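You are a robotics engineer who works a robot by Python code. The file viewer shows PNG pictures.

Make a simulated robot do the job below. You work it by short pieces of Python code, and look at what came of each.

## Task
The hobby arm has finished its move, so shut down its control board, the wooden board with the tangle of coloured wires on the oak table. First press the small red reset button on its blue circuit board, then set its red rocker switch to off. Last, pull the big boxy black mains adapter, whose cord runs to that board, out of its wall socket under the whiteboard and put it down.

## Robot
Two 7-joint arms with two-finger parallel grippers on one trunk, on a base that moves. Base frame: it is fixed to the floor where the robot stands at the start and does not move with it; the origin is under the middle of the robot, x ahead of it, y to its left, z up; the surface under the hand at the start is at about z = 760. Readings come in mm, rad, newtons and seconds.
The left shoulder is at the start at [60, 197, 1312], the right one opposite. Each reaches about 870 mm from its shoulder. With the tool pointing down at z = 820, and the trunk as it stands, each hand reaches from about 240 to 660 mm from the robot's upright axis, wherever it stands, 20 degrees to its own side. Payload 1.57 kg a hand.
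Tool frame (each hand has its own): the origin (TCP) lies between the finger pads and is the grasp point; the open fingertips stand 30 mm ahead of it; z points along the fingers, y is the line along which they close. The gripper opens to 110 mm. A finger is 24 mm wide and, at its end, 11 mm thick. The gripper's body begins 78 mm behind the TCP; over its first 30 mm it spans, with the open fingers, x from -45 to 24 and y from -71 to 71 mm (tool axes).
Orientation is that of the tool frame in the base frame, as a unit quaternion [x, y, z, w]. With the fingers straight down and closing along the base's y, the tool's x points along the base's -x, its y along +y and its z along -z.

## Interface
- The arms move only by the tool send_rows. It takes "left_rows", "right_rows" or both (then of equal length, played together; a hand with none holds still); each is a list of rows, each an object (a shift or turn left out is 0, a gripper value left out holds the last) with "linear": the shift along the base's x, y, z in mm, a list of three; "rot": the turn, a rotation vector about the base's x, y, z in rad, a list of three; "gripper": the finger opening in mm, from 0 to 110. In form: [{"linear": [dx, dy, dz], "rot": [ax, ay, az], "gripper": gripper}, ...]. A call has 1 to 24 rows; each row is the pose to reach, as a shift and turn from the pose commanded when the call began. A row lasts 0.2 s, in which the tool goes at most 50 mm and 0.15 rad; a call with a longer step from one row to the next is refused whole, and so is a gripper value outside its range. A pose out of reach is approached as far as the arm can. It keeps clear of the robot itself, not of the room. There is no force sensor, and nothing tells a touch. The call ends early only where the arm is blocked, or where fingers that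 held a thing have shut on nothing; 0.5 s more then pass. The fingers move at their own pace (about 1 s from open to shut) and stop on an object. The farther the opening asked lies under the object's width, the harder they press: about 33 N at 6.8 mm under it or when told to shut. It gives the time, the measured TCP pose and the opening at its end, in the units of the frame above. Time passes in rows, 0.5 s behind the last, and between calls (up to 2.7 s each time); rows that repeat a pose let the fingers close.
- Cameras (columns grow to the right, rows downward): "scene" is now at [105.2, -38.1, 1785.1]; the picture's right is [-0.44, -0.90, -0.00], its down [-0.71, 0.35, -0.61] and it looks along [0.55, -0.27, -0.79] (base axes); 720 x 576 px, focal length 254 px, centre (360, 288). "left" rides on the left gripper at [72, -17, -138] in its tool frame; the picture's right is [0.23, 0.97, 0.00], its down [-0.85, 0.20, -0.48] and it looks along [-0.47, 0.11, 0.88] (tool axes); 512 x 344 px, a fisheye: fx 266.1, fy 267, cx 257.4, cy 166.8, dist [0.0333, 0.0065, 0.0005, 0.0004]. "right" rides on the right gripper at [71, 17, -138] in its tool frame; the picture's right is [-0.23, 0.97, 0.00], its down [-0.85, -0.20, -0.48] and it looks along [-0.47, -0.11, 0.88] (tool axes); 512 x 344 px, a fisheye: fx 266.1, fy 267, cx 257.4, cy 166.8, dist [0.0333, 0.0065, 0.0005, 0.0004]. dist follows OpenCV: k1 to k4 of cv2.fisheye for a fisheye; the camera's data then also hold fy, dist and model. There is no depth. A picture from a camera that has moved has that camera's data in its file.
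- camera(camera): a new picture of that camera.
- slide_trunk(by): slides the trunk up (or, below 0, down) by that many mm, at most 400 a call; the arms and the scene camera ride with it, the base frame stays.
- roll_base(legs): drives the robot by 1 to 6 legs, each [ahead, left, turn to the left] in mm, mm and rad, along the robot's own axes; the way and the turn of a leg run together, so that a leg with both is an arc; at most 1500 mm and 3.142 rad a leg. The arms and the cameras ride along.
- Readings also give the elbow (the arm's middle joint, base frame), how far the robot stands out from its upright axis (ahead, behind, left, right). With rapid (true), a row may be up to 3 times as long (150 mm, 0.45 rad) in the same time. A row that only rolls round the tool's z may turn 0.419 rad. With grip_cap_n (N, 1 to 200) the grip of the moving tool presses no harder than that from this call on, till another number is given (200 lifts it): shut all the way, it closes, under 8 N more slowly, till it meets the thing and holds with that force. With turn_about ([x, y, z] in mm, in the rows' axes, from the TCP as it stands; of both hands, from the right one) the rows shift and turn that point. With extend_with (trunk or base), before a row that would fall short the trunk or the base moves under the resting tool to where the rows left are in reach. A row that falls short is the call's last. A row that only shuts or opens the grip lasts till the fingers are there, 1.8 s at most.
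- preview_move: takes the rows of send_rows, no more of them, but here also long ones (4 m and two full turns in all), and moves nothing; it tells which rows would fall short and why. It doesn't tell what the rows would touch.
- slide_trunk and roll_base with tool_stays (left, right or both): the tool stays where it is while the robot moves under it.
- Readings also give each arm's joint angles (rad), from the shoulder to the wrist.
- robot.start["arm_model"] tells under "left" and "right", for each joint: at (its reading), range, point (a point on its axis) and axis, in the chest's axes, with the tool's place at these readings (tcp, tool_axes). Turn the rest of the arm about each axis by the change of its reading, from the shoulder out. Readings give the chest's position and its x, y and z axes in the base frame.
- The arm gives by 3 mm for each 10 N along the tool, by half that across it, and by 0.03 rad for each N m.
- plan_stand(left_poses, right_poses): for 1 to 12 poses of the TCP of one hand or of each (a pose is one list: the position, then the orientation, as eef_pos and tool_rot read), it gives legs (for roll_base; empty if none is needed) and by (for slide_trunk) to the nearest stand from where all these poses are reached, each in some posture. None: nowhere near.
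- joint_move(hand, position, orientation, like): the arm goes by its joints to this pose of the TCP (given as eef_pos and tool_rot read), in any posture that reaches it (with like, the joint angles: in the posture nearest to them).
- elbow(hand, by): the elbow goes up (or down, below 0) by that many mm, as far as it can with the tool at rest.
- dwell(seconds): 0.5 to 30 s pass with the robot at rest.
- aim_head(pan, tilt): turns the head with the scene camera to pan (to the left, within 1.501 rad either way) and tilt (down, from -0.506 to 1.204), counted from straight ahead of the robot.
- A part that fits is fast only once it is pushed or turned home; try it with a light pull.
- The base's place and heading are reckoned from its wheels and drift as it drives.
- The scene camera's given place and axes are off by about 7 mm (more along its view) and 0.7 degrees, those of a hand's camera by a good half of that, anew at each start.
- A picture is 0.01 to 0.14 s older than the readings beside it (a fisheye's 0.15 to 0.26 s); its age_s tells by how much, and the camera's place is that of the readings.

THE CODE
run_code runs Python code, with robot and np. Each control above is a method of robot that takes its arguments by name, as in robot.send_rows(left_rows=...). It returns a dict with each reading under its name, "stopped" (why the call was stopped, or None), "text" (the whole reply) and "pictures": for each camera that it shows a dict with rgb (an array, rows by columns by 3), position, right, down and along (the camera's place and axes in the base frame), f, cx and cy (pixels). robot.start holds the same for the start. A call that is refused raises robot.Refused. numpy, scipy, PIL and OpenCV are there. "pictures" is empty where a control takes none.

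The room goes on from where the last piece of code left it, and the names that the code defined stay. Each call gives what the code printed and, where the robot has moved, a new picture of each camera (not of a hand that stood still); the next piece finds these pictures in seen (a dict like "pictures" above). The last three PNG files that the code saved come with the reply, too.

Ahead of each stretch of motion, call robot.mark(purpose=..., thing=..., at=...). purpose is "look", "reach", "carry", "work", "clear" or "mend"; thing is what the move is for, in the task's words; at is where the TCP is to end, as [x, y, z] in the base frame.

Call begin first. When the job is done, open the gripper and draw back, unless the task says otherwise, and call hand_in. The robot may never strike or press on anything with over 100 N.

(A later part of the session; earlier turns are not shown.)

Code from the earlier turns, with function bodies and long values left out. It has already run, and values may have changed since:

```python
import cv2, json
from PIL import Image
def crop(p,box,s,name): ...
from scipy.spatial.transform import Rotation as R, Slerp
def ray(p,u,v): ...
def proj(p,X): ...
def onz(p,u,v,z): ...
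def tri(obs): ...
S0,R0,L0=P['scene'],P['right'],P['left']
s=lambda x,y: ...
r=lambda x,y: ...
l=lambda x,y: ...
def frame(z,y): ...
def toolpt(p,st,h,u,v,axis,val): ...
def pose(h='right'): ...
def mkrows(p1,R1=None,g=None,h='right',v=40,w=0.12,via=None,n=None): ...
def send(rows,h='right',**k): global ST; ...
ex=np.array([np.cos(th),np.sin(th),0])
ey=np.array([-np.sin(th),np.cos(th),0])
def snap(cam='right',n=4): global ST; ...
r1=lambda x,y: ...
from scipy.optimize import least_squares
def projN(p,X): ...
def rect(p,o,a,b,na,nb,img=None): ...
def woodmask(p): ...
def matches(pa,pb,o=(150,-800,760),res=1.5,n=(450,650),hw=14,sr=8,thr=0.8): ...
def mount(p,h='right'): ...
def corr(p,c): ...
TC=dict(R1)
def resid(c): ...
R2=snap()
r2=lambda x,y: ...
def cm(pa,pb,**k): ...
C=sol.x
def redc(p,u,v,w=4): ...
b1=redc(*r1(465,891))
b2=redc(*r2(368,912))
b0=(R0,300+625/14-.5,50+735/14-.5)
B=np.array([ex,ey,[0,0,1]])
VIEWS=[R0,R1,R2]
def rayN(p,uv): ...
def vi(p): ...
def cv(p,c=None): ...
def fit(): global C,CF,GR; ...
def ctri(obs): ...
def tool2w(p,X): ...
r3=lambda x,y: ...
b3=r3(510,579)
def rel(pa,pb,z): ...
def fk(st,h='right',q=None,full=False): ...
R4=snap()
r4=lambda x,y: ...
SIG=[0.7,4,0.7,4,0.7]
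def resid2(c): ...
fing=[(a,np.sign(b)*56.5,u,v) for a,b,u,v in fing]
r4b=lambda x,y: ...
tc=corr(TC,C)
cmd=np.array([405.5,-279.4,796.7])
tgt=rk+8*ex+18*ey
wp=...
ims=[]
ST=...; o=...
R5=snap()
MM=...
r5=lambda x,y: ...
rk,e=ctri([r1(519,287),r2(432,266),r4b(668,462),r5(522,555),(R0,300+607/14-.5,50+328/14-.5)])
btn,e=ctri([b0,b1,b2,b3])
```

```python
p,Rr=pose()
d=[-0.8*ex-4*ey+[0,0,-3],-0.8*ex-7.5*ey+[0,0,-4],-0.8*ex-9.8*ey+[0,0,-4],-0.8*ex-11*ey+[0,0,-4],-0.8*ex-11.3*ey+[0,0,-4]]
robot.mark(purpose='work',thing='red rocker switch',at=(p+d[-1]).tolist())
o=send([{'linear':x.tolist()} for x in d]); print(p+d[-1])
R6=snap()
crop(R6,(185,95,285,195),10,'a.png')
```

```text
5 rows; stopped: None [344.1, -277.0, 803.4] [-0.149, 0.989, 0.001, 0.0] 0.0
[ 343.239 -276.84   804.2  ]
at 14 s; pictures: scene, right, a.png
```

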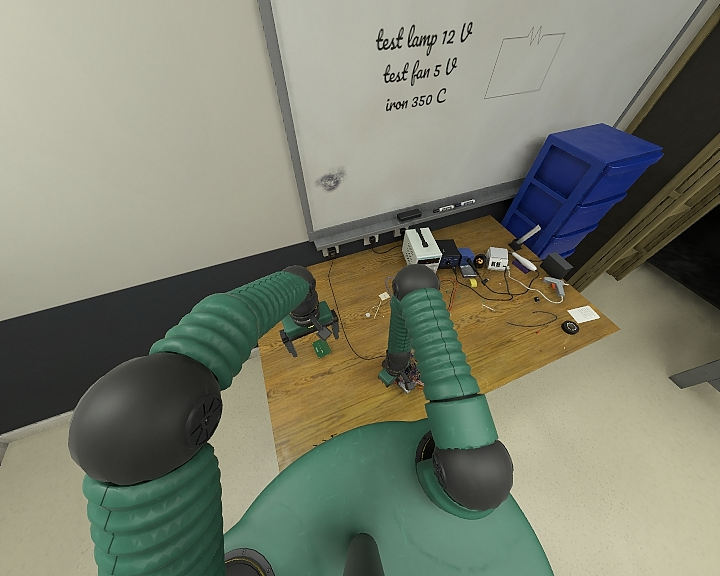

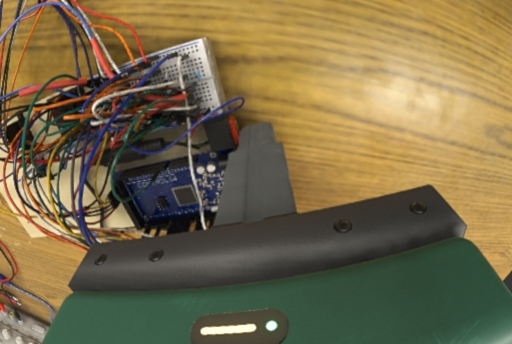

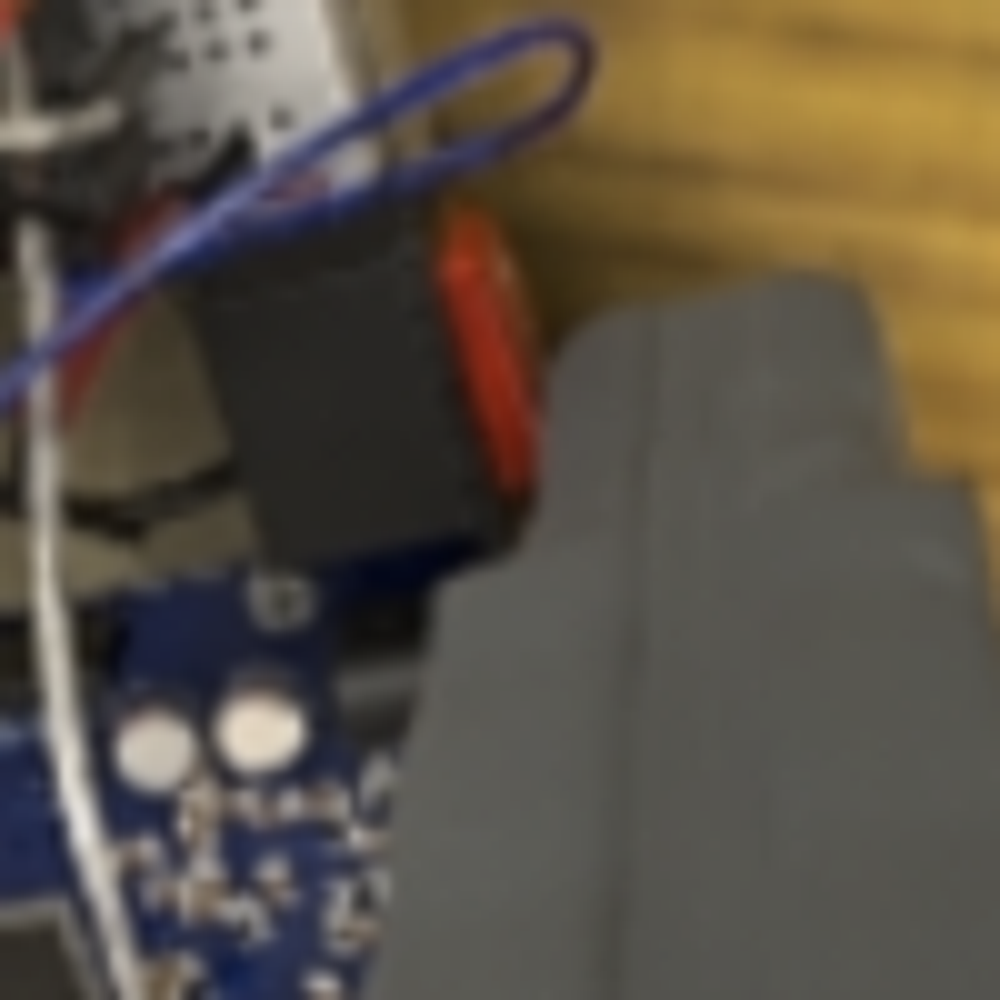

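```python
R6b=snap(); rel(R6,R6b,760)
crop(R6b,(185,95,285,195),10,'a.png')
ims=[rect(cv(q),rk-30*ex-30*ey,ey/8,ex/8,400,480)[0] for q in(R5,R6,R6b)]
Image.fromarray(np.hstack(ims)).save('b.png')
```

```text
15 cam [-0.031  0.005 -0.056] tip [ 0.008  0.007 -0.04 ] rot [ 0.02  -0.231 -0.024] read cam [0. 0. 0.] rms 0.016654736534998823
at 14 s; pictures: a.png, b.png
```

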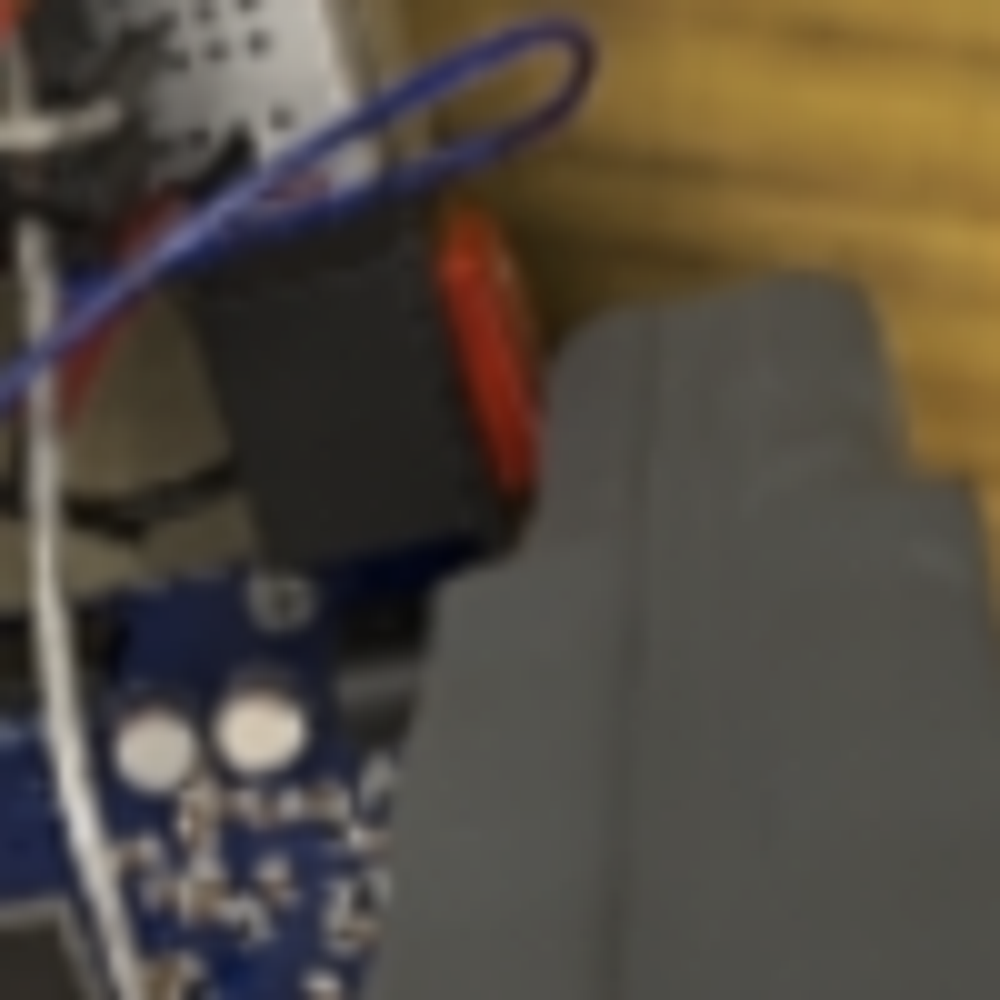

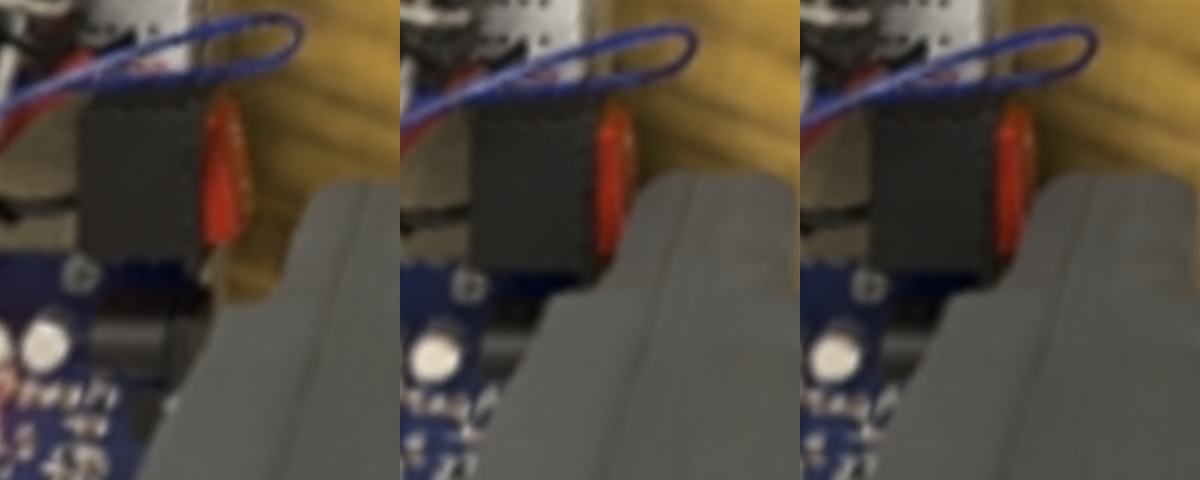

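```python
p,Rr=pose()
d=[0.5*ex-1.2*ey,0.9*ex-2.0*ey,1.0*ex-2.2*ey]
robot.mark(purpose='work',thing='red rocker switch',at=(p+d[-1]).tolist())
o=send([{'linear':x.tolist()} for x in d]); print(p+d[-1])
R7=snap()
ims=[rect(cv(q),rk-30*ex-30*ey,ey/8,ex/8,400,480)[0] for q in(R5,R6,R7)]
Image.fromarray(np.hstack(ims)).save('b.png')
S1=snap('scene',8)
crop(S1,(305,225,385,275),12,'a.png')
```

```text
3 rows; stopped: None [344.8, -276.8, 804.3] [-0.149, 0.989, 0.001, 0.0] 0.0
[ 345.7   -278.811  803.4  ]
at 15 s; pictures: scene, b.png, a.png
```

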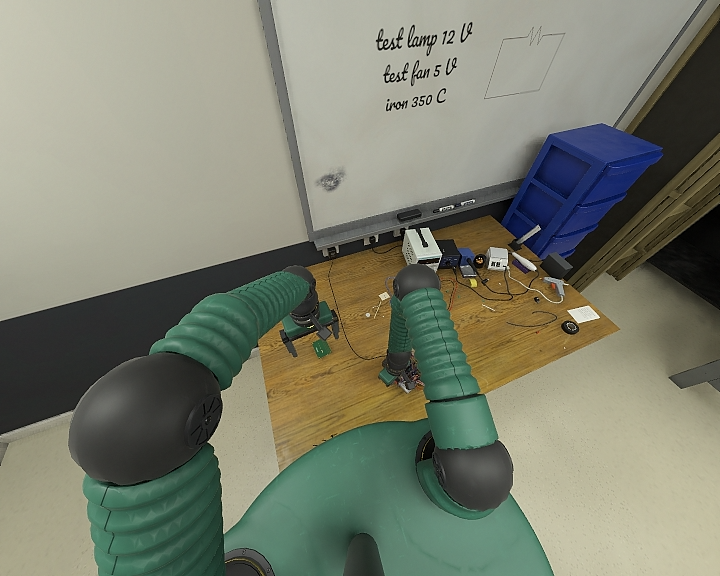

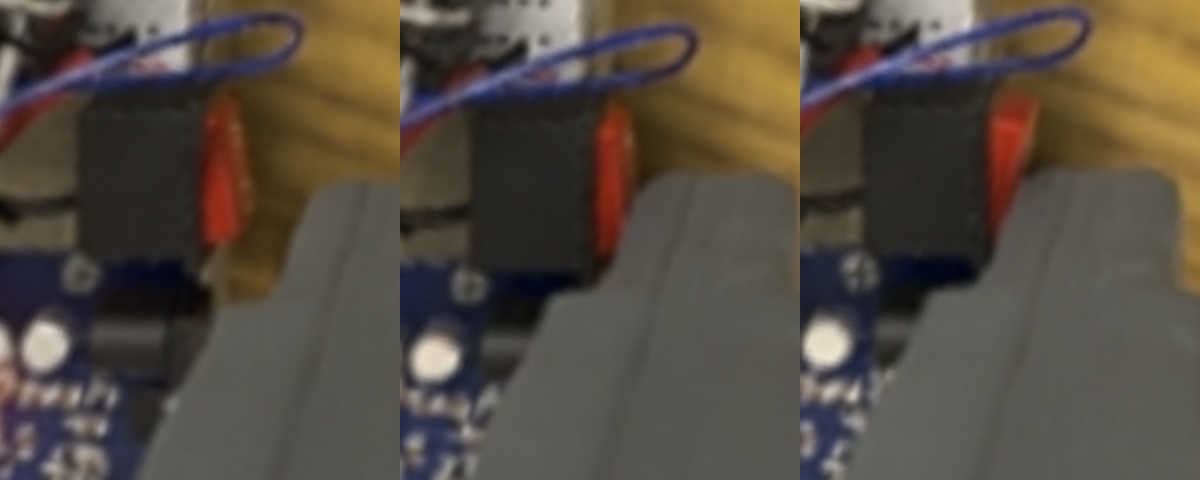

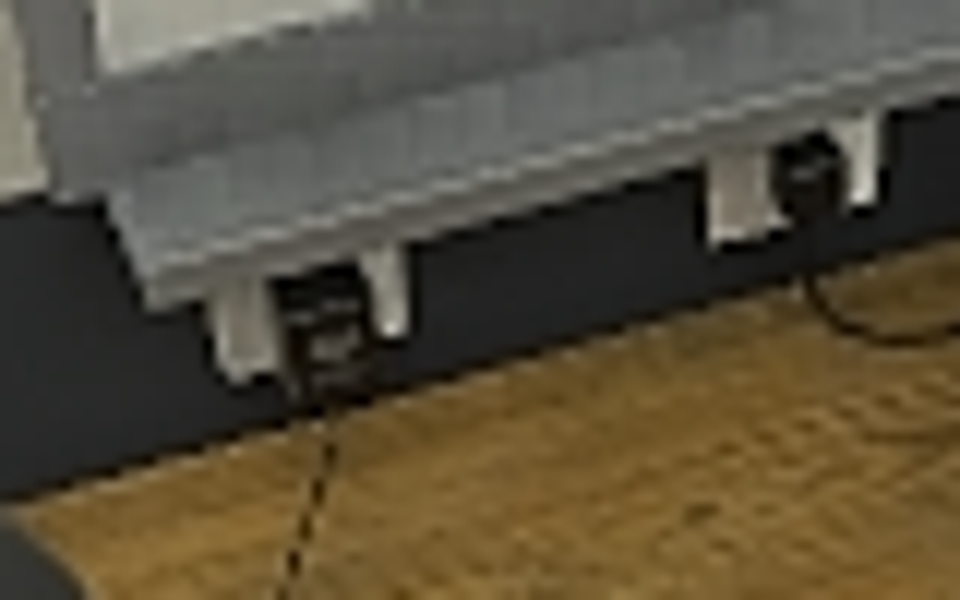

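```python
for uv in[(404,0),(375,78),(346,142),(309,215),(325,198)]: print('L edge',onz(L0,*uv,760))
for uv in[(322,198),(400,216),(466,232),(511,160)]: print('L floor',onz(L0,*uv,0),onz(L0,*uv,100))
for uv in[(0,443),(66,422),(255,355)]: print('S floor',onz(S0,*uv,0))
im,_=rect(S1,[1300,500,760],[0,-2,0],[-2,0,0],1000,700)
for x in range(0,1301,200): cv2.line(im,(0,(1300-x)//2),(999,(1300-x)//2),(255,0,0),1); cv2.putText(im,str(x),(2,(1300-x)//2-2),0,0.45,(255,255,255))
for y in range(-1400,501,200): cv2.line(im,((500-y)//2,0),((500-y)//2,699),(255,0,0),1); cv2.putText(im,str(y),((500-y)//2+2,12),0,0.45,(0,0,0))
Image.fromarray(im).save('a.png')
for pitch in (30,):
    a=np.radians(pitch); q=frame([np.cos(a),-0.08*np.cos(a),-np.sin(a)],[0.08,1,0]).as_quat()
    for X in([1035,-330,850],[950,-330,850],[900,-330,850],[1035,-250,850],[1035,-150,850],[1035,-400,850]):
        print(X,robot.plan_stand(right_poses=[[*X,*q]])['text'].replace('\n',' '))
```

```text
L edge [220.999 189.055 760.   ]
L edge [397.425 179.336 760.   ]
L edge [550.686 166.861 760.   ]
L edge [763.169 149.482 760.   ]
L edge [703.942 171.619 760.   ]
L floor [1180.273  511.784    0.   ] [1117.805  466.03   100.   ]
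L floor [1213.69 1126.62    0.  ] [1148.626 1033.112  100.   ]
L floor [1270.707 1921.605    0.   ] [1201.216 1766.35   100.   ]
L floor [ 575.428 1926.537    0.   ] [ 559.938 1770.899  100.   ]
S floor [1235.405 1830.007    0.   ]
S floor [1198.825 1494.175    0.   ]
S floor [1125.819  328.362    0.   ]
[1035, -330, 850] legs: [[675.0, 300.0, 0.0]] by: -100.0
[950, -330, 850] legs: [[675.0, 300.0, 0.0]] by: -100.0
[900, -330, 850] legs: [[0.0, -150.0, 0.0], [0.0, 0.0, 1.047]] by: -300.0
[1035, -250, 850] legs: [[600.0, 300.0, 0.0]] by: 0.0
[1035, -150, 850] legs: [[600.0, 300.0, 0.0]] by: 0.0
[1035, -400, 850] legs: [[675.0, 300.0, 0.0]] by: -300.0
at 15 s; pictures: scene, a.png
```

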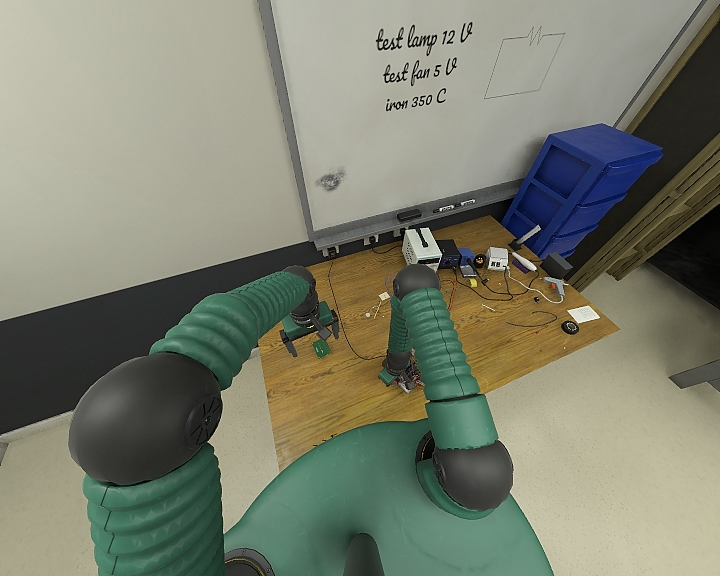

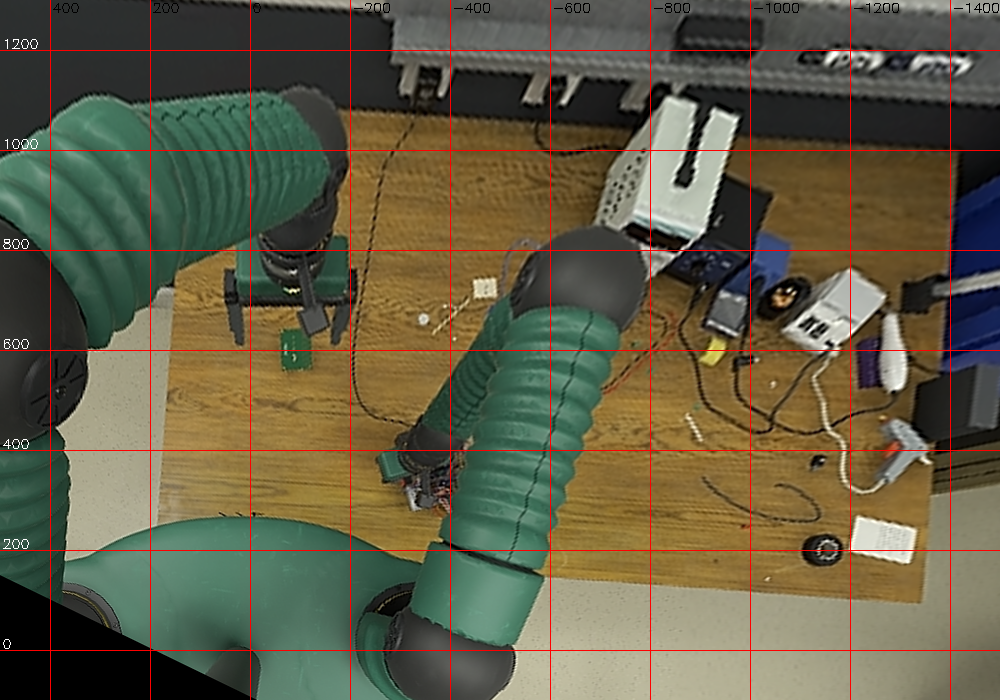

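```python
p,Rr=pose()
d=[6*ey,15*ey+[0,0,8],22*ey+[0,0,35],24*ey+[0,0,70],24*ey+[0,0,95]]
robot.mark(purpose='clear',thing='red rocker switch',at=(p+d[-1]).tolist())
o=send([{'linear':x.tolist()} for x in d])
R8=snap()
crop(R8,(140,50,280,170),8,'a.png')
```

```text
5 rows; stopped: None [337.8, -255.7, 899.1] [-0.149, 0.989, 0.0, 0.001] 0.0
at 17 s; pictures: scene, right, a.png
```

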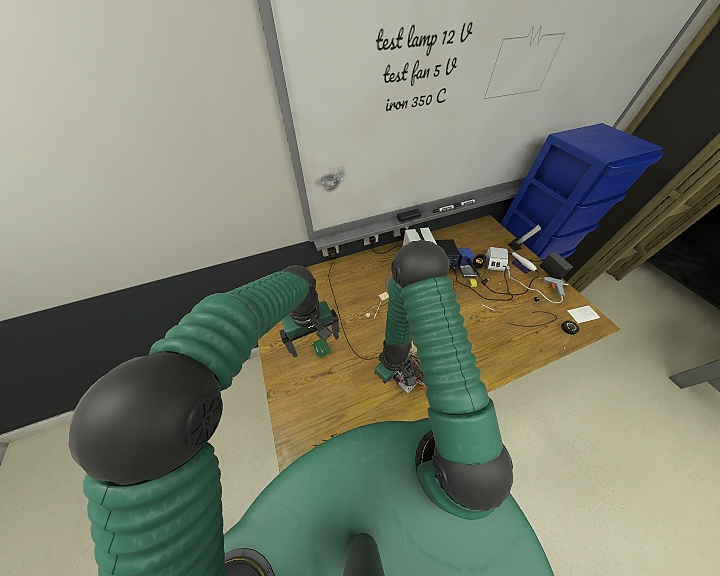

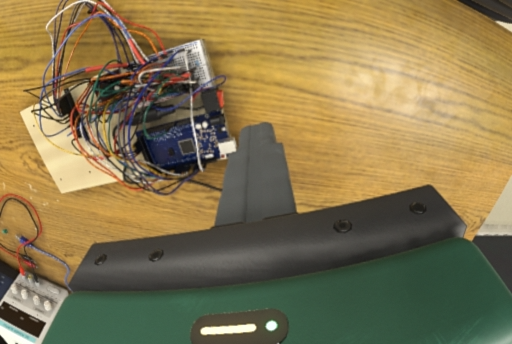

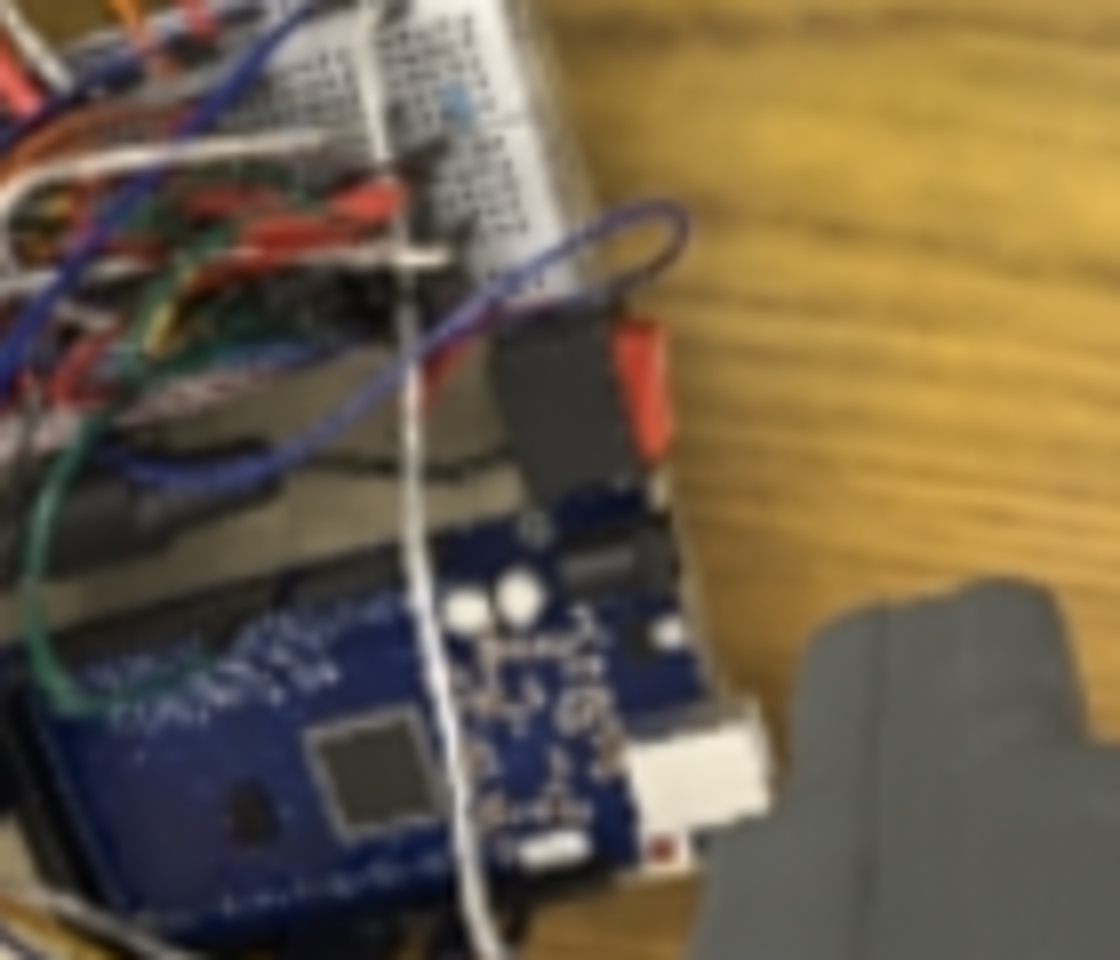

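```python
robot.mark(purpose='look',thing='floor on the way to the mains adapter',at=ST['right_eef_pos'])
o=robot.aim_head(pan=1.4,tilt=1.0); ST=o
S2=snap('scene',2)
im,_=rect(S2,[1300,1500,0],[0,-2.5,0],[-2.5,0,0],800,900)
for x in range(-800,1301,200): cv2.line(im,(0,int((1300-x)/2.5)),(999,int((1300-x)/2.5)),(255,0,0),1); cv2.putText(im,str(x),(2,int((1300-x)/2.5)-2),0,0.45,(255,255,255))
for y in range(-400,1501,200): cv2.line(im,(int((1500-y)/2.5),0),(int((1500-y)/2.5),899),(255,0,0),1); cv2.putText(im,str(y),(int((1500-y)/2.5)+2,12),0,0.45,(255,255,0))
Image.fromarray(im).save('a.png')
```

```text
at 19 s; pictures: scene, a.png
```

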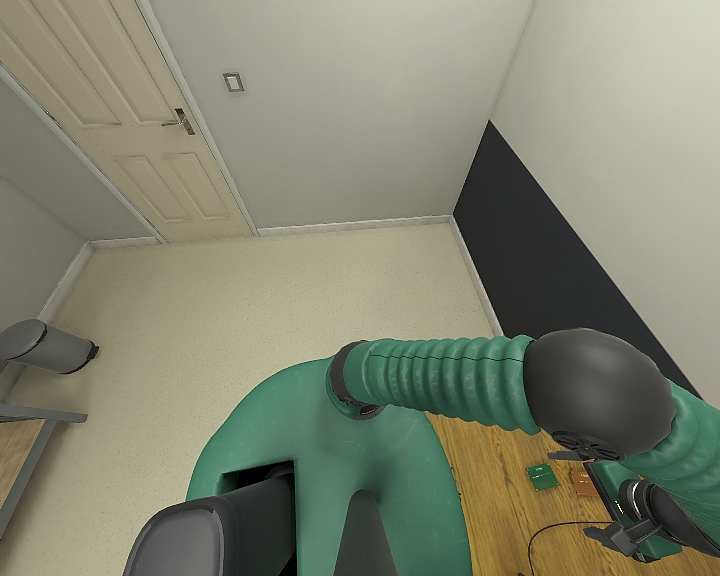

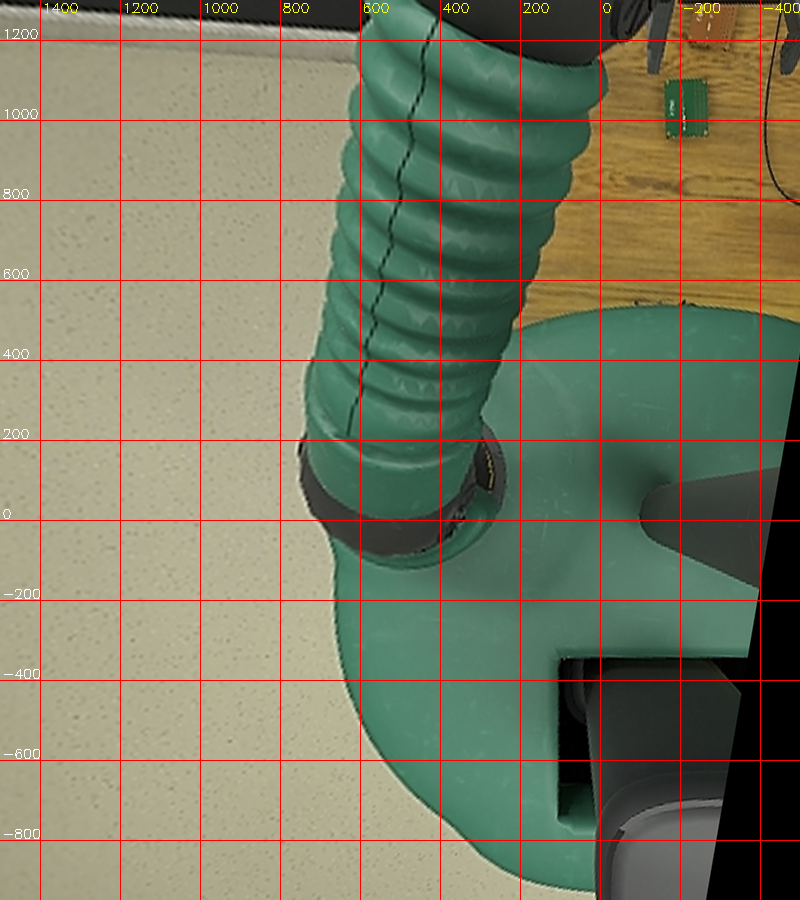

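```python
wa=np.radians(-4.3); wx=np.array([np.cos(wa),np.sin(wa),0]); wy=np.array([-np.sin(wa),np.cos(wa),0])
def Rp(pitch): a=np.radians(pitch); return frame(wx*np.cos(a)+[0,0,-np.sin(a)],wy)
rr=mkrows([330,-480,1100],Rp(45),g=90,via=[330,-280,1080],n=10)
lr=mkrows([330,20,1150],None,h='left',n=10)
print(robot.preview_move(left_rows=lr,right_rows=rr)['text'])
def ik(st,p,Rt,q0,h='right'):
    lim=np.array(robot.start['arm_model'][h]['range'])
    def f(q):
        a,M,_=fk(st,h,q,True); return np.r_[a-p,(R.from_matrix(M)*Rt.inv()).as_rotvec()*300,(q-q0)*1.0]
    s_=least_squares(f,np.clip(q0,lim[:,0]+1e-3,lim[:,1]-1e-3),bounds=(lim[:,0],lim[:,1])); return s_.x,np.linalg.norm(s_.fun[:6])
p,Rr=pose(); q=np.array(ST['right_joint angles'])
for row in rr:
    q,e=ik(ST,p+row['linear'],R.from_rotvec(row['rot'])*Rr,q); print(q,round(e,2))
st2=dict(ST); st2['chest position']=np.array(ST['chest position'])+[630,390,-180]
a=np.array([960,-90,920.]); b=np.array([900,-320,900.])
for t in np.linspace(0,1,6):
    q,e=ik(st2,a+(b-a)*t,Rp(45-20*t),q); print(q,round(e,2))
for X,pt in(([1030,-330,850],25),([930,-320,850],25),([900,-300,800],25),([900,-300,790],60),([900,-300,790],90)):
    q,e=ik(st2,np.array(X,float),Rp(pt),q); print(X,q,round(e,2),fk(st2,'right',q,True)[2][3])
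```

```text
right hand would fall short: row 4, 5, 6, 7, 8, 9 (row 4: joint 4 at its end (1 is at the shoulder); short by 12.0 mm and 0.035 rad; another posture of the arm reaches the last pose; with extend_with the robot looks for a place from which the rows are in reach)
[ 0.275  0.905  0.036  2.331  0.073 -0.143 -0.602] 0.0
[ 0.366  0.801  0.076  2.425  0.039 -0.194 -0.6  ] 0.0
[ 0.506  0.687  0.137  2.516 -0.027 -0.239 -0.589] 0.0
[ 0.767  0.596  0.287  2.566 -0.022 -0.239 -0.691] 5.44
[ 1.193  0.578  0.577  2.566  0.182 -0.192 -1.04 ] 15.07
[ 1.608  0.636  0.849  2.566  0.425 -0.173 -1.442] 15.59
[ 1.903  0.725  1.009  2.566  0.504 -0.171 -1.659] 7.47
[ 2.069  0.802  1.066  2.537  0.435 -0.141 -1.691] 0.0
[ 2.149  0.87   1.072  2.465  0.397 -0.079 -1.72 ] 0.0
[ 2.189  0.926  1.07   2.401  0.375 -0.031 -1.741] 0.0
[ 2.189  0.926  1.07   2.401  0.375 -0.031 -1.741] 0.0
[ 2.241  1.022  1.031  2.258  0.318  0.098 -1.804] 0.0
[ 2.251  1.101  0.986  2.093  0.372  0.243 -1.936] 0.01
[ 2.245  1.191  0.958  1.904  0.345  0.391 -1.966] 0.0
[ 2.217  1.286  0.938  1.689  0.327  0.547 -1.984] 0.0
[ 2.164  1.39   0.928  1.437  0.316  0.717 -1.989] 0.0
[1030, -330, 850] [ 1.844  1.563  0.944  1.206  0.337  0.577 -1.967] 0.0 [ 633.924 -113.663 1113.652]
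[930, -320, 850] [ 2.08   1.516  0.911  1.349  0.307  0.669 -2.039] 0.0 [ 562.576  -92.096 1127.155]
[900, -300, 800] [ 2.149  1.615  0.874  1.346  0.275  0.682 -2.137] 0.0 [ 543.832  -80.637 1095.505]
[900, -300, 790] [ 1.698  1.17   0.458  1.459  0.214  0.495 -1.633] 0.01 [ 667.688 -104.523 1223.805]
[900, -300, 790] [ 1.18   1.132  0.02   1.244 -0.025  0.766 -1.078] 0.01 [ 803.606  -80.207 1231.445]
at 19 s; pictures: scene
```

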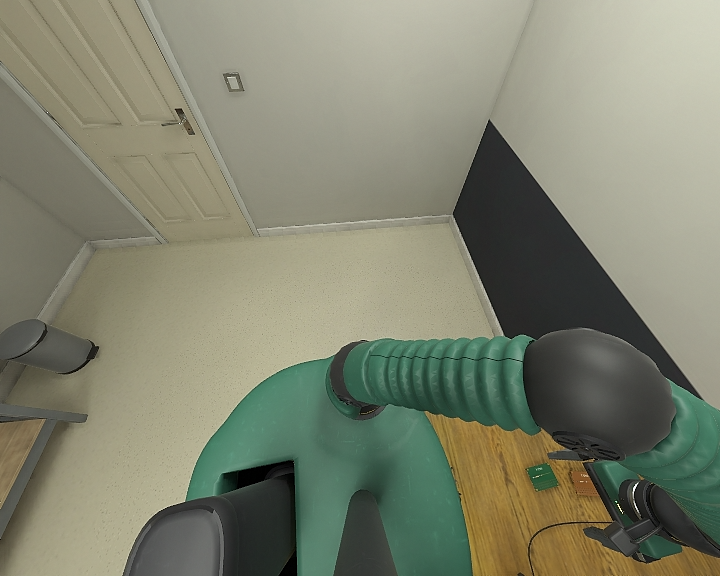

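```python
rr=mkrows([330,-490,1090],Rp(72),g=90,via=[345,-310,1050],n=9)
lr=mkrows([330,20,1150],None,h='left',n=9)
print(robot.preview_move(left_rows=lr,right_rows=rr)['text'])
p,Rr=pose(); q=np.array(ST['right_joint angles'])
for row in rr:
    q,e=ik(ST,p+row['linear'],R.from_rotvec(row['rot'])*Rr,q); print(p+row['linear'],q,round(e,2))
```

```text
Traceback (most recent call last):
  File "code27", line 4, in <module>
    print(robot.preview_move(left_rows=lr,right_rows=rr)['text'])
          ~~~~~~~~~~~~~~~~~~^^^^^^^^^^^^^^^^^^^^^^^^^^^^
Refused: give rows for one hand, or as many for the one as for the other
at 19 s; pictures: none, as the robot has not moved
```

```python
rr=mkrows([330,-490,1090],Rp(72),g=90,via=[345,-310,1050],v=45)
lr=mkrows([330,20,1150],None,h='left',n=len(rr))
t=robot.preview_move(left_rows=lr,right_rows=rr)['text']; print(t)
if 'would fall short' not in t:
    robot.mark(purpose='reach',thing='big boxy black mains adapter',at=[330,-490,1090])
    o=send(rr,left_rows=lr); print(o['text'])
    ST=robot.aim_head(pan=-1.0,tilt=0.95)
```

```text
every row is in reach
9 rows; stopped: None [329.5, -490.3, 1088.9] [0.034, 0.987, -0.005, 0.156] 89.7
clock: 21.7
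left_eef_pos: [328.2, 20.1, 1153.5]
left_tool_rot: [0.001, 1.0, 0.002, -0.001]
left_opening: 110.1
left_joint angles: [-0.518, 0.183, 0.063, 2.258, -0.017, 0.702, 0.593]
left_elbow: [138.1, 151.6, 1608.1]
right_eef_pos: [329.5, -490.3, 1088.9]
right_tool_rot: [0.034, 0.987, -0.005, 0.156]
right_opening: 89.7
right_joint angles: [1.398, 0.487, 0.482, 2.197, 0.101, 0.312, -1.012]
right_elbow: [105.8, -365.3, 1572.3]
left joints allow a turn about the tool's z of: [4.538, -2.618]
right joints allow a turn about the tool's z of: [4.887, -3.142]
trunk travel left (down, up): [-807.0, 183.0]
robot x, y, heading: [-0.4, -1.9, -0.007]
stands out: [384.0, 320.0, 308.0, 551.0]
chest position: [1.3, -2.3, 1309.3]
chest axes: [[1.0, 0.0, -0.0011], [0.0, 1.0, 0.0017], [0.0011, -0.0017, 1.0]]
head pan, tilt: [1.4, 0.998]
at 24 s; pictures: scene, right, left
```

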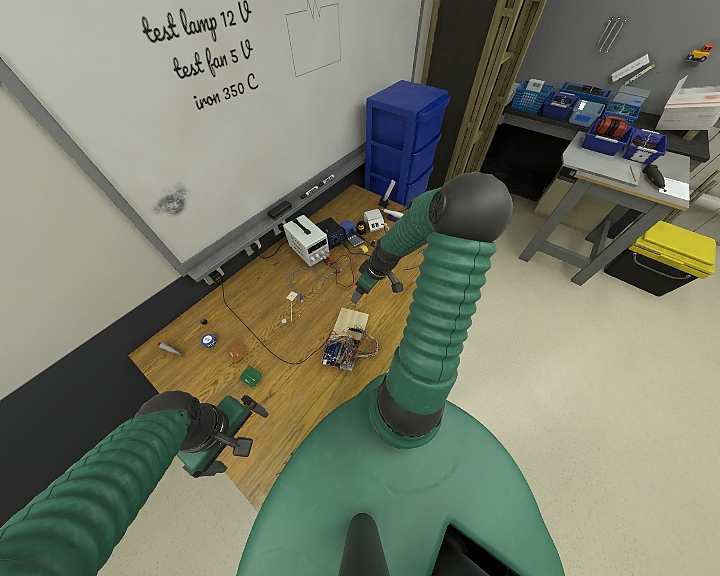

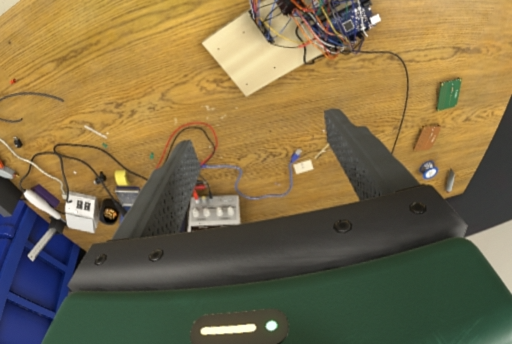

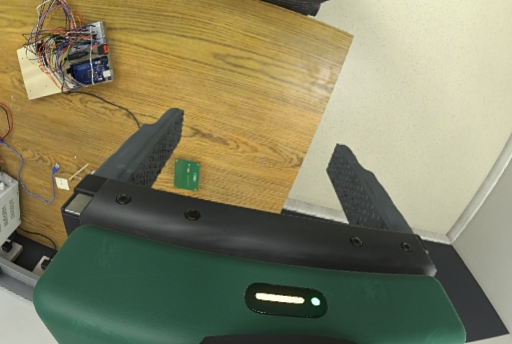

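```python
S3=snap('scene'); R9=snap(); L1=snap('left')
crop(S3,(120,250,320,400),5,'a.png'); crop(R9,(380,60,500,210),6,'b.png'); crop(L1,(220,0,400,80),5,'c.png')
print('corner',onz(L1,353,36,760),onz(S3,129,355,760))
print('blue',tri([(S3,208,341),(cv(R9),428,169)]))
print('orange',tri([(S3,236,351),(cv(R9),428,136)]))
print('green',tri([(S3,250,376),(cv(R9),449,93),(L1,187,174)]))
print('grey',tri([(S3,161,345),(cv(R9),449,190)]),tri([(S3,181,354),(cv(R9),451,170)]))
print('black',onz(S3,203,322,765))
for z in(0,300,760,1100): print(onz(L1,315,14,z))
```

```text
corner [209.665 187.329 760.   ] [1091.282  123.448  760.   ]
blue (array([858.866, -93.905, 769.364]), [0.8, 0.8])
orange (array([ 718.721, -125.855,  770.961]), [4.8, 4.8])
green (array([592.949, -85.866, 767.796]), [6.2, 2.0, 4.5])
grey (array([1003.048,   23.228,  779.346]), [0.8, 0.8]) (array([903.327,   4.302, 769.48 ]), [2.0, 2.0])
black [ 957.941 -141.925  765.   ]
[ 98.595 243.337   0.   ]
[135.384 187.576 300.   ]
[191.795 102.077 760.   ]
[ 233.49    38.882 1100.   ]
at 24 s; pictures: a.png, b.png, c.png
```

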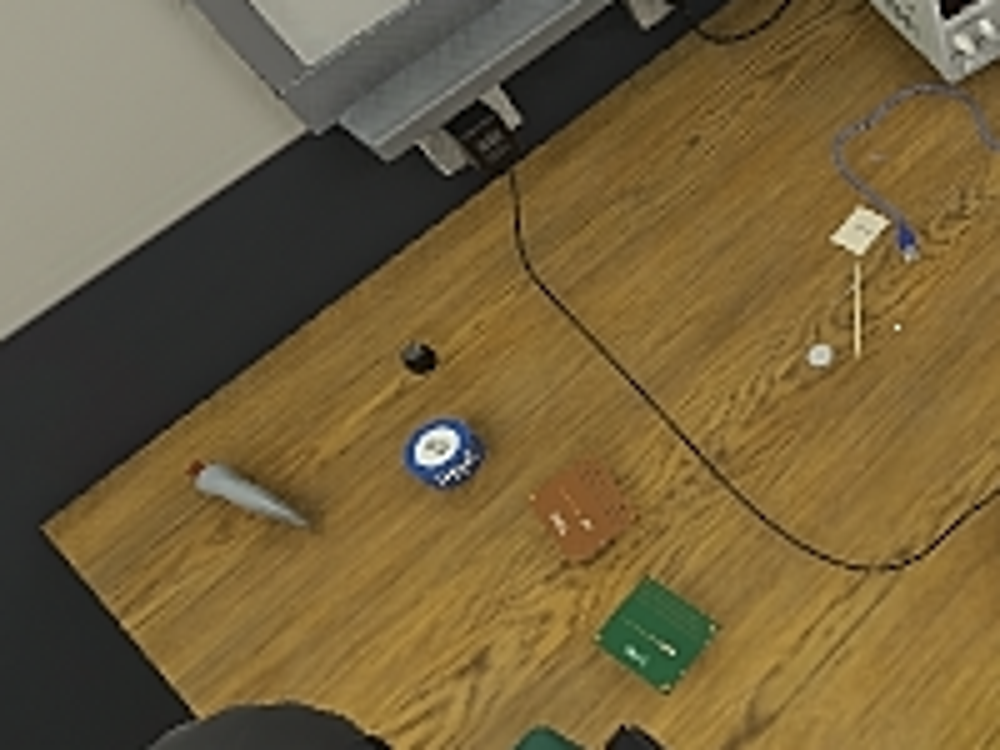

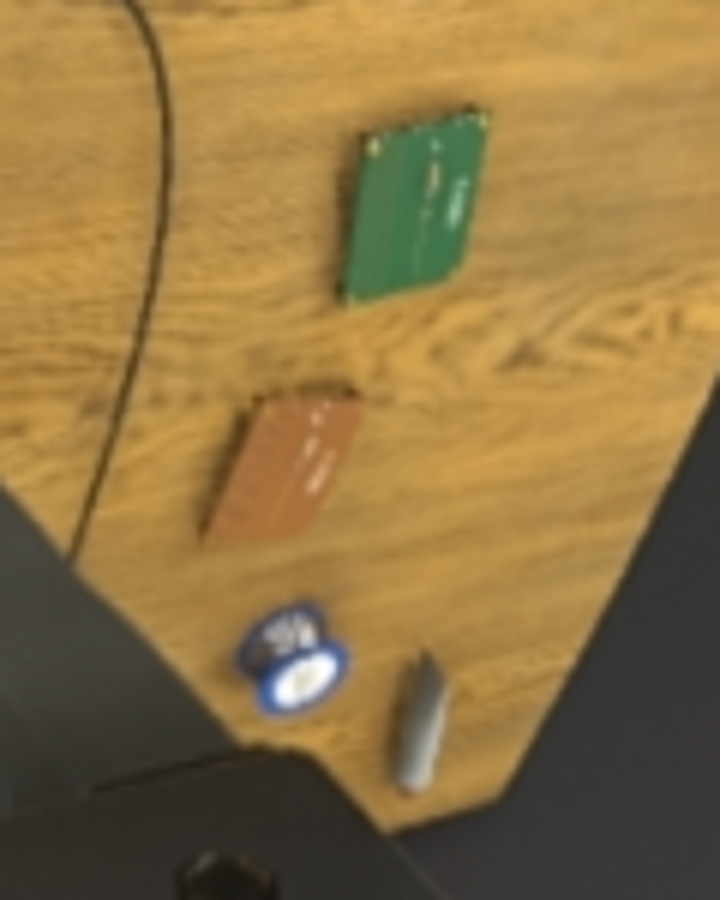

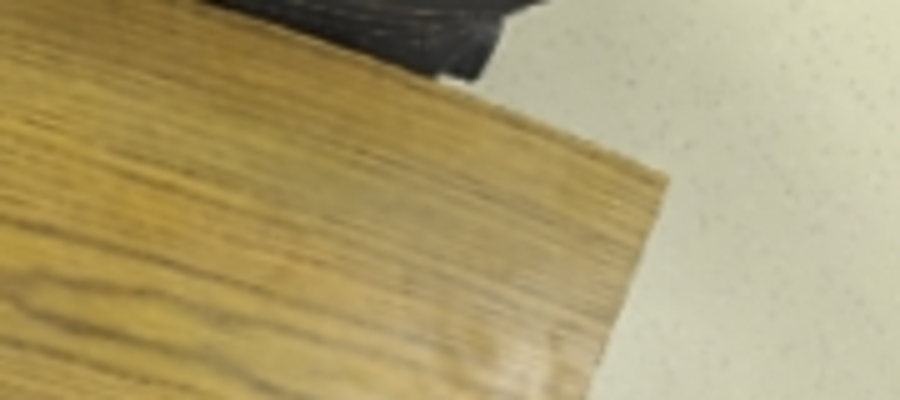

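```python
ql=frame([0,1,0],[-1,0,0]).as_quat(); qr=frame([0,-1,0],[1,0,0]).as_quat(); qf=frame([1,0,0],[0,1,0]).as_quat()
for x,y in[(0,75),(0,150),(0,225),(0,300),(75,150),(75,300),(150,375),(225,450),(300,375),(300,450),(450,375),(525,375),(600,375)]:
    o=robot.plan_stand(left_poses=[[x+60,y+197+830,1312,*ql],[x+60+830,y+197,1312,*qf]],right_poses=[[x+60,y-197-830,1312,*qr],[x+60+830,y-197,1312,*qf]])
    print((x,y),o['text'].replace('\n',' '))
```

```text
(0, 75) legs: [[0.0, 75.0, 0.0]] by: 0.0
(0, 150) legs: [[0.0, 150.0, 0.0]] by: 0.0
(0, 225) legs: [[0.0, 225.0, 0.0]] by: 0.0
(0, 300) legs: None by: None
(75, 150) legs: None by: None
(75, 300) legs: None by: None
(150, 375) legs: None by: None
(225, 450) legs: [[300.0, 450.0, 0.0]] by: 0.0
(300, 375) legs: None by: None
(300, 450) legs: [[375.0, 450.0, 0.0]] by: 0.0
(450, 375) legs: None by: None
(525, 375) legs: [[600.0, 375.0, 0.0]] by: 0.0
(600, 375) legs: [[675.0, 375.0, 0.0]] by: 0.0
at 24 s; pictures: scene
```

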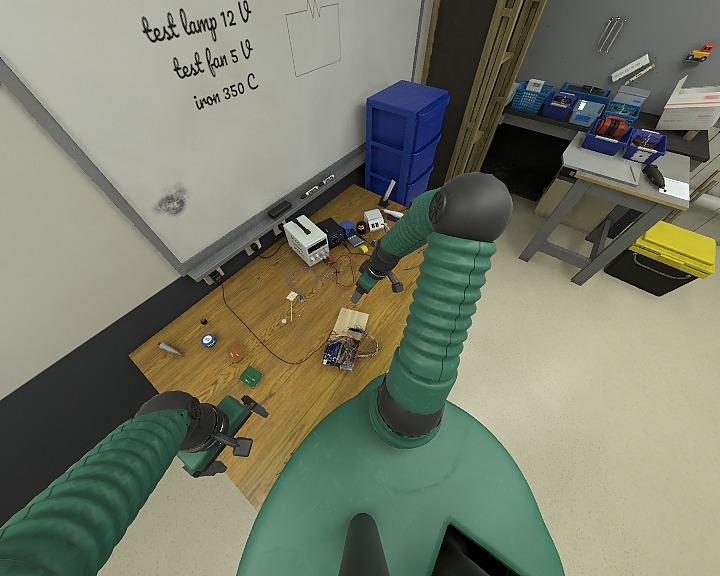

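```python
robot.mark(purpose='reach',thing='big boxy black mains adapter',at=[950,-100,1090])
o=robot.roll_base(legs=[[-60,560,0],[600,0,0],[80,-170,0]]); ST=o; print(o['text'])
```

```text
clock: 30.7
left_eef_pos: [298.4, 298.2, 1152.4]
left_tool_rot: [0.001, 1.0, 0.002, 0.0]
left_opening: 110.1
left_joint angles: [-0.518, 0.183, 0.063, 2.258, -0.017, 0.702, 0.593]
left_elbow: [111.7, 428.0, 1610.6]
right_eef_pos: [300.8, -213.5, 1091.3]
right_tool_rot: [0.036, 0.987, -0.005, 0.156]
right_opening: 89.7
right_joint angles: [1.398, 0.487, 0.482, 2.197, 0.101, 0.312, -1.011]
right_elbow: [77.1, -88.6, 1570.6]
trunk travel left (down, up): [-806.0, 184.0]
robot x, y, heading: [-28.0, 280.1, -0.003]
stands out: [384.0, 317.0, 304.0, 551.0]
chest position: [-27.2, 275.2, 1309.9]
chest axes: [[1.0, -0.0033, -0.0012], [0.0033, 1.0, 0.0018], [0.0012, -0.0018, 1.0]]
head pan, tilt: [-1.0, 0.948]
stopped in leg 1: the robot was blocked (the scanner: something stands in the base's way); the commanded pose is now the measured one
at 31 s; pictures: scene, right, left
```

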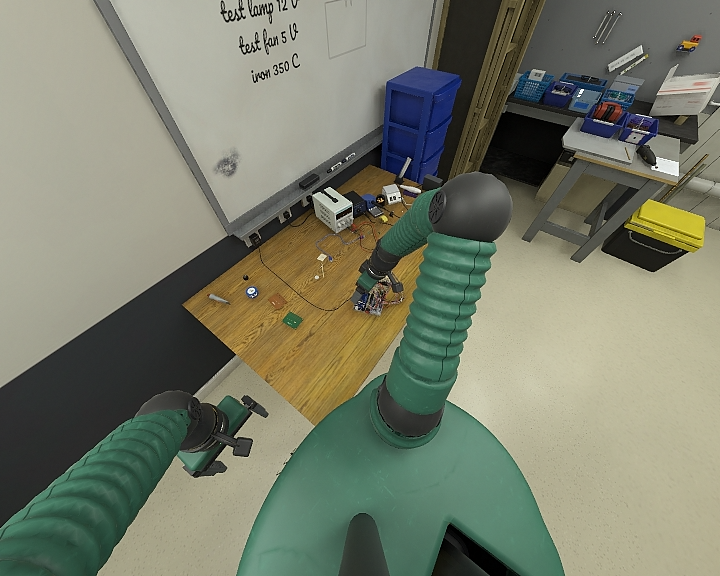

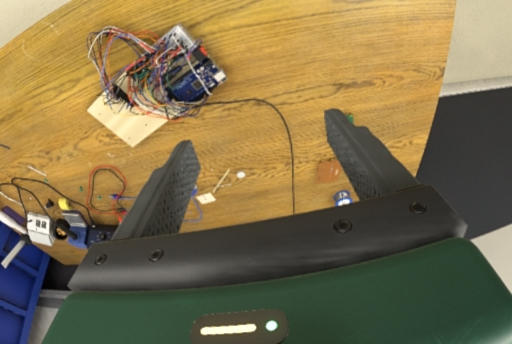

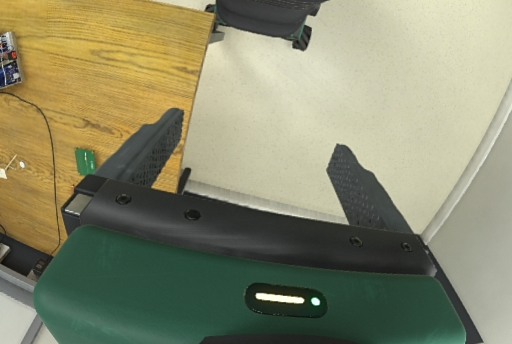

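```python
L2=snap('left')
crop(L2,(185,0,345,70),7,'a.png'); crop(L2,(150,140,250,210),8,'b.png')
for uv in[(222,40),(210,10),(303,50),(311,30),(260,34),(188,168),(180,190)]: print(uv,onz(L2,*uv,0),onz(L2,*uv,100))
print(onz(L2,216,14,760))
```

```text
(222, 40) [295.211 130.294   0.   ] [290.104 141.987 100.   ]
(210, 10) [166.23  47.04   0.  ] [171.117  65.184 100.   ]
(303, 50) [254.436 510.729   0.   ] [252.488 492.945 100.   ]
(311, 30) [151.924 522.384   0.   ] [157.919 503.696 100.   ]
(260, 34) [230.827 296.965   0.   ] [230.709 295.744 100.   ]
(188, 168) [1005.822   61.564    0.   ] [945.655  78.582 100.   ]
(180, 190) [1166.625   27.224    0.   ] [1093.998   46.903  100.   ]
[209.015 197.782 760.   ]
at 31 s; pictures: a.png, b.png
```

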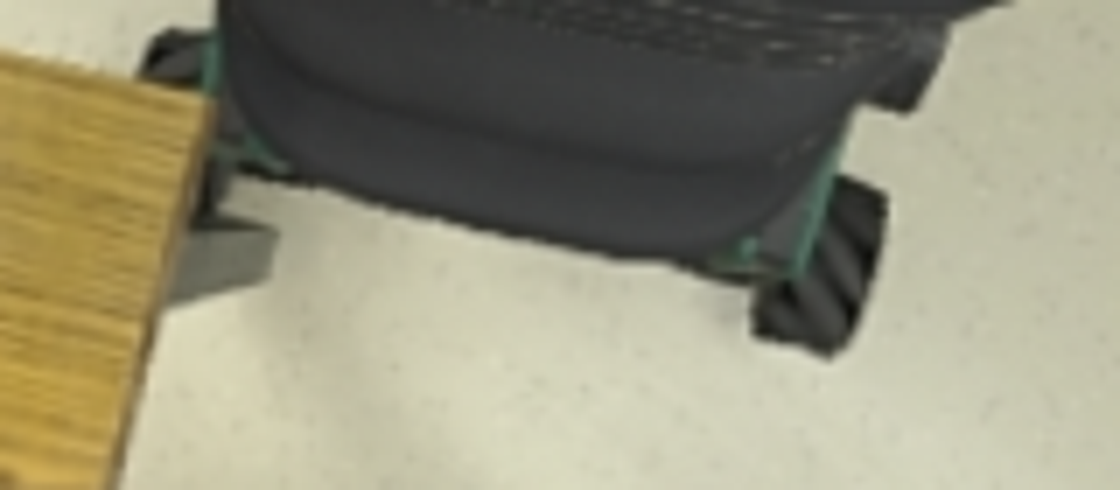

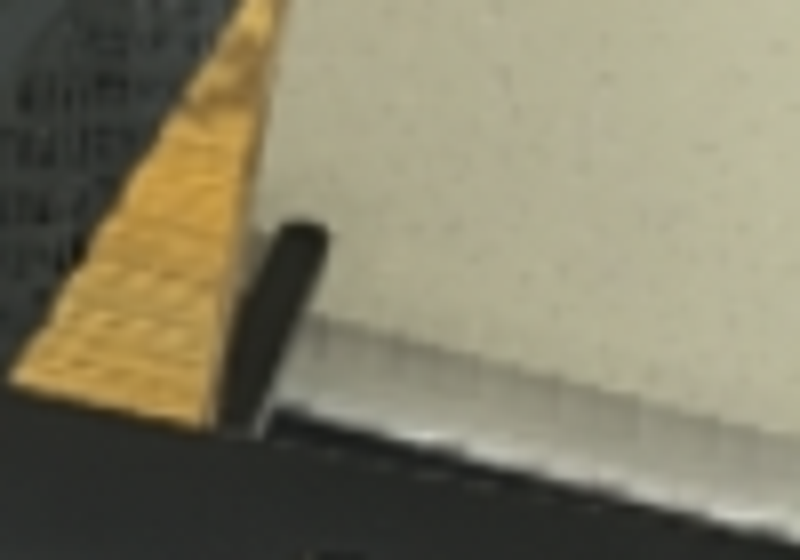

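```python
robot.mark(purpose='mend',thing='way round the table leg to the mains adapter',at=[230,-213,1090])
o=robot.roll_base(legs=[[-70,0,0]]); ST=o; print(o['stopped'],o['robot x, y, heading'])
if not o['stopped']:
    robot.mark(purpose='reach',thing='big boxy black mains adapter',at=[955,-95,1090])
    o=robot.roll_base(legs=[[0,225,0],[640,-25,0],[80,-85,0]]); ST=o; print(o['text'])
```

```text
None [-96.8, 278.8, -0.005]
clock: 38.7
left_eef_pos: [952.7, 412.8, 1151.6]
left_tool_rot: [0.0, 1.0, 0.003, -0.001]
left_opening: 110.1
left_joint angles: [-0.52, 0.183, 0.063, 2.257, -0.019, 0.703, 0.597]
left_elbow: [763.7, 542.2, 1611.4]
right_eef_pos: [958.1, -98.7, 1090.1]
right_tool_rot: [0.035, 0.987, -0.003, 0.157]
right_opening: 89.7
right_joint angles: [1.4, 0.489, 0.482, 2.196, 0.101, 0.314, -1.012]
right_elbow: [732.4, 29.3, 1572.4]
trunk travel left (down, up): [-806.0, 184.0]
robot x, y, heading: [625.2, 390.1, 0.005]
stands out: [384.0, 322.0, 298.0, 554.0]
chest position: [627.3, 388.5, 1310.2]
chest axes: [[1.0, 0.0016, -0.001], [-0.0015, 1.0, 0.004], [0.001, -0.004, 1.0]]
head pan, tilt: [-1.0, 0.948]
at 39 s; pictures: scene, right, left
```

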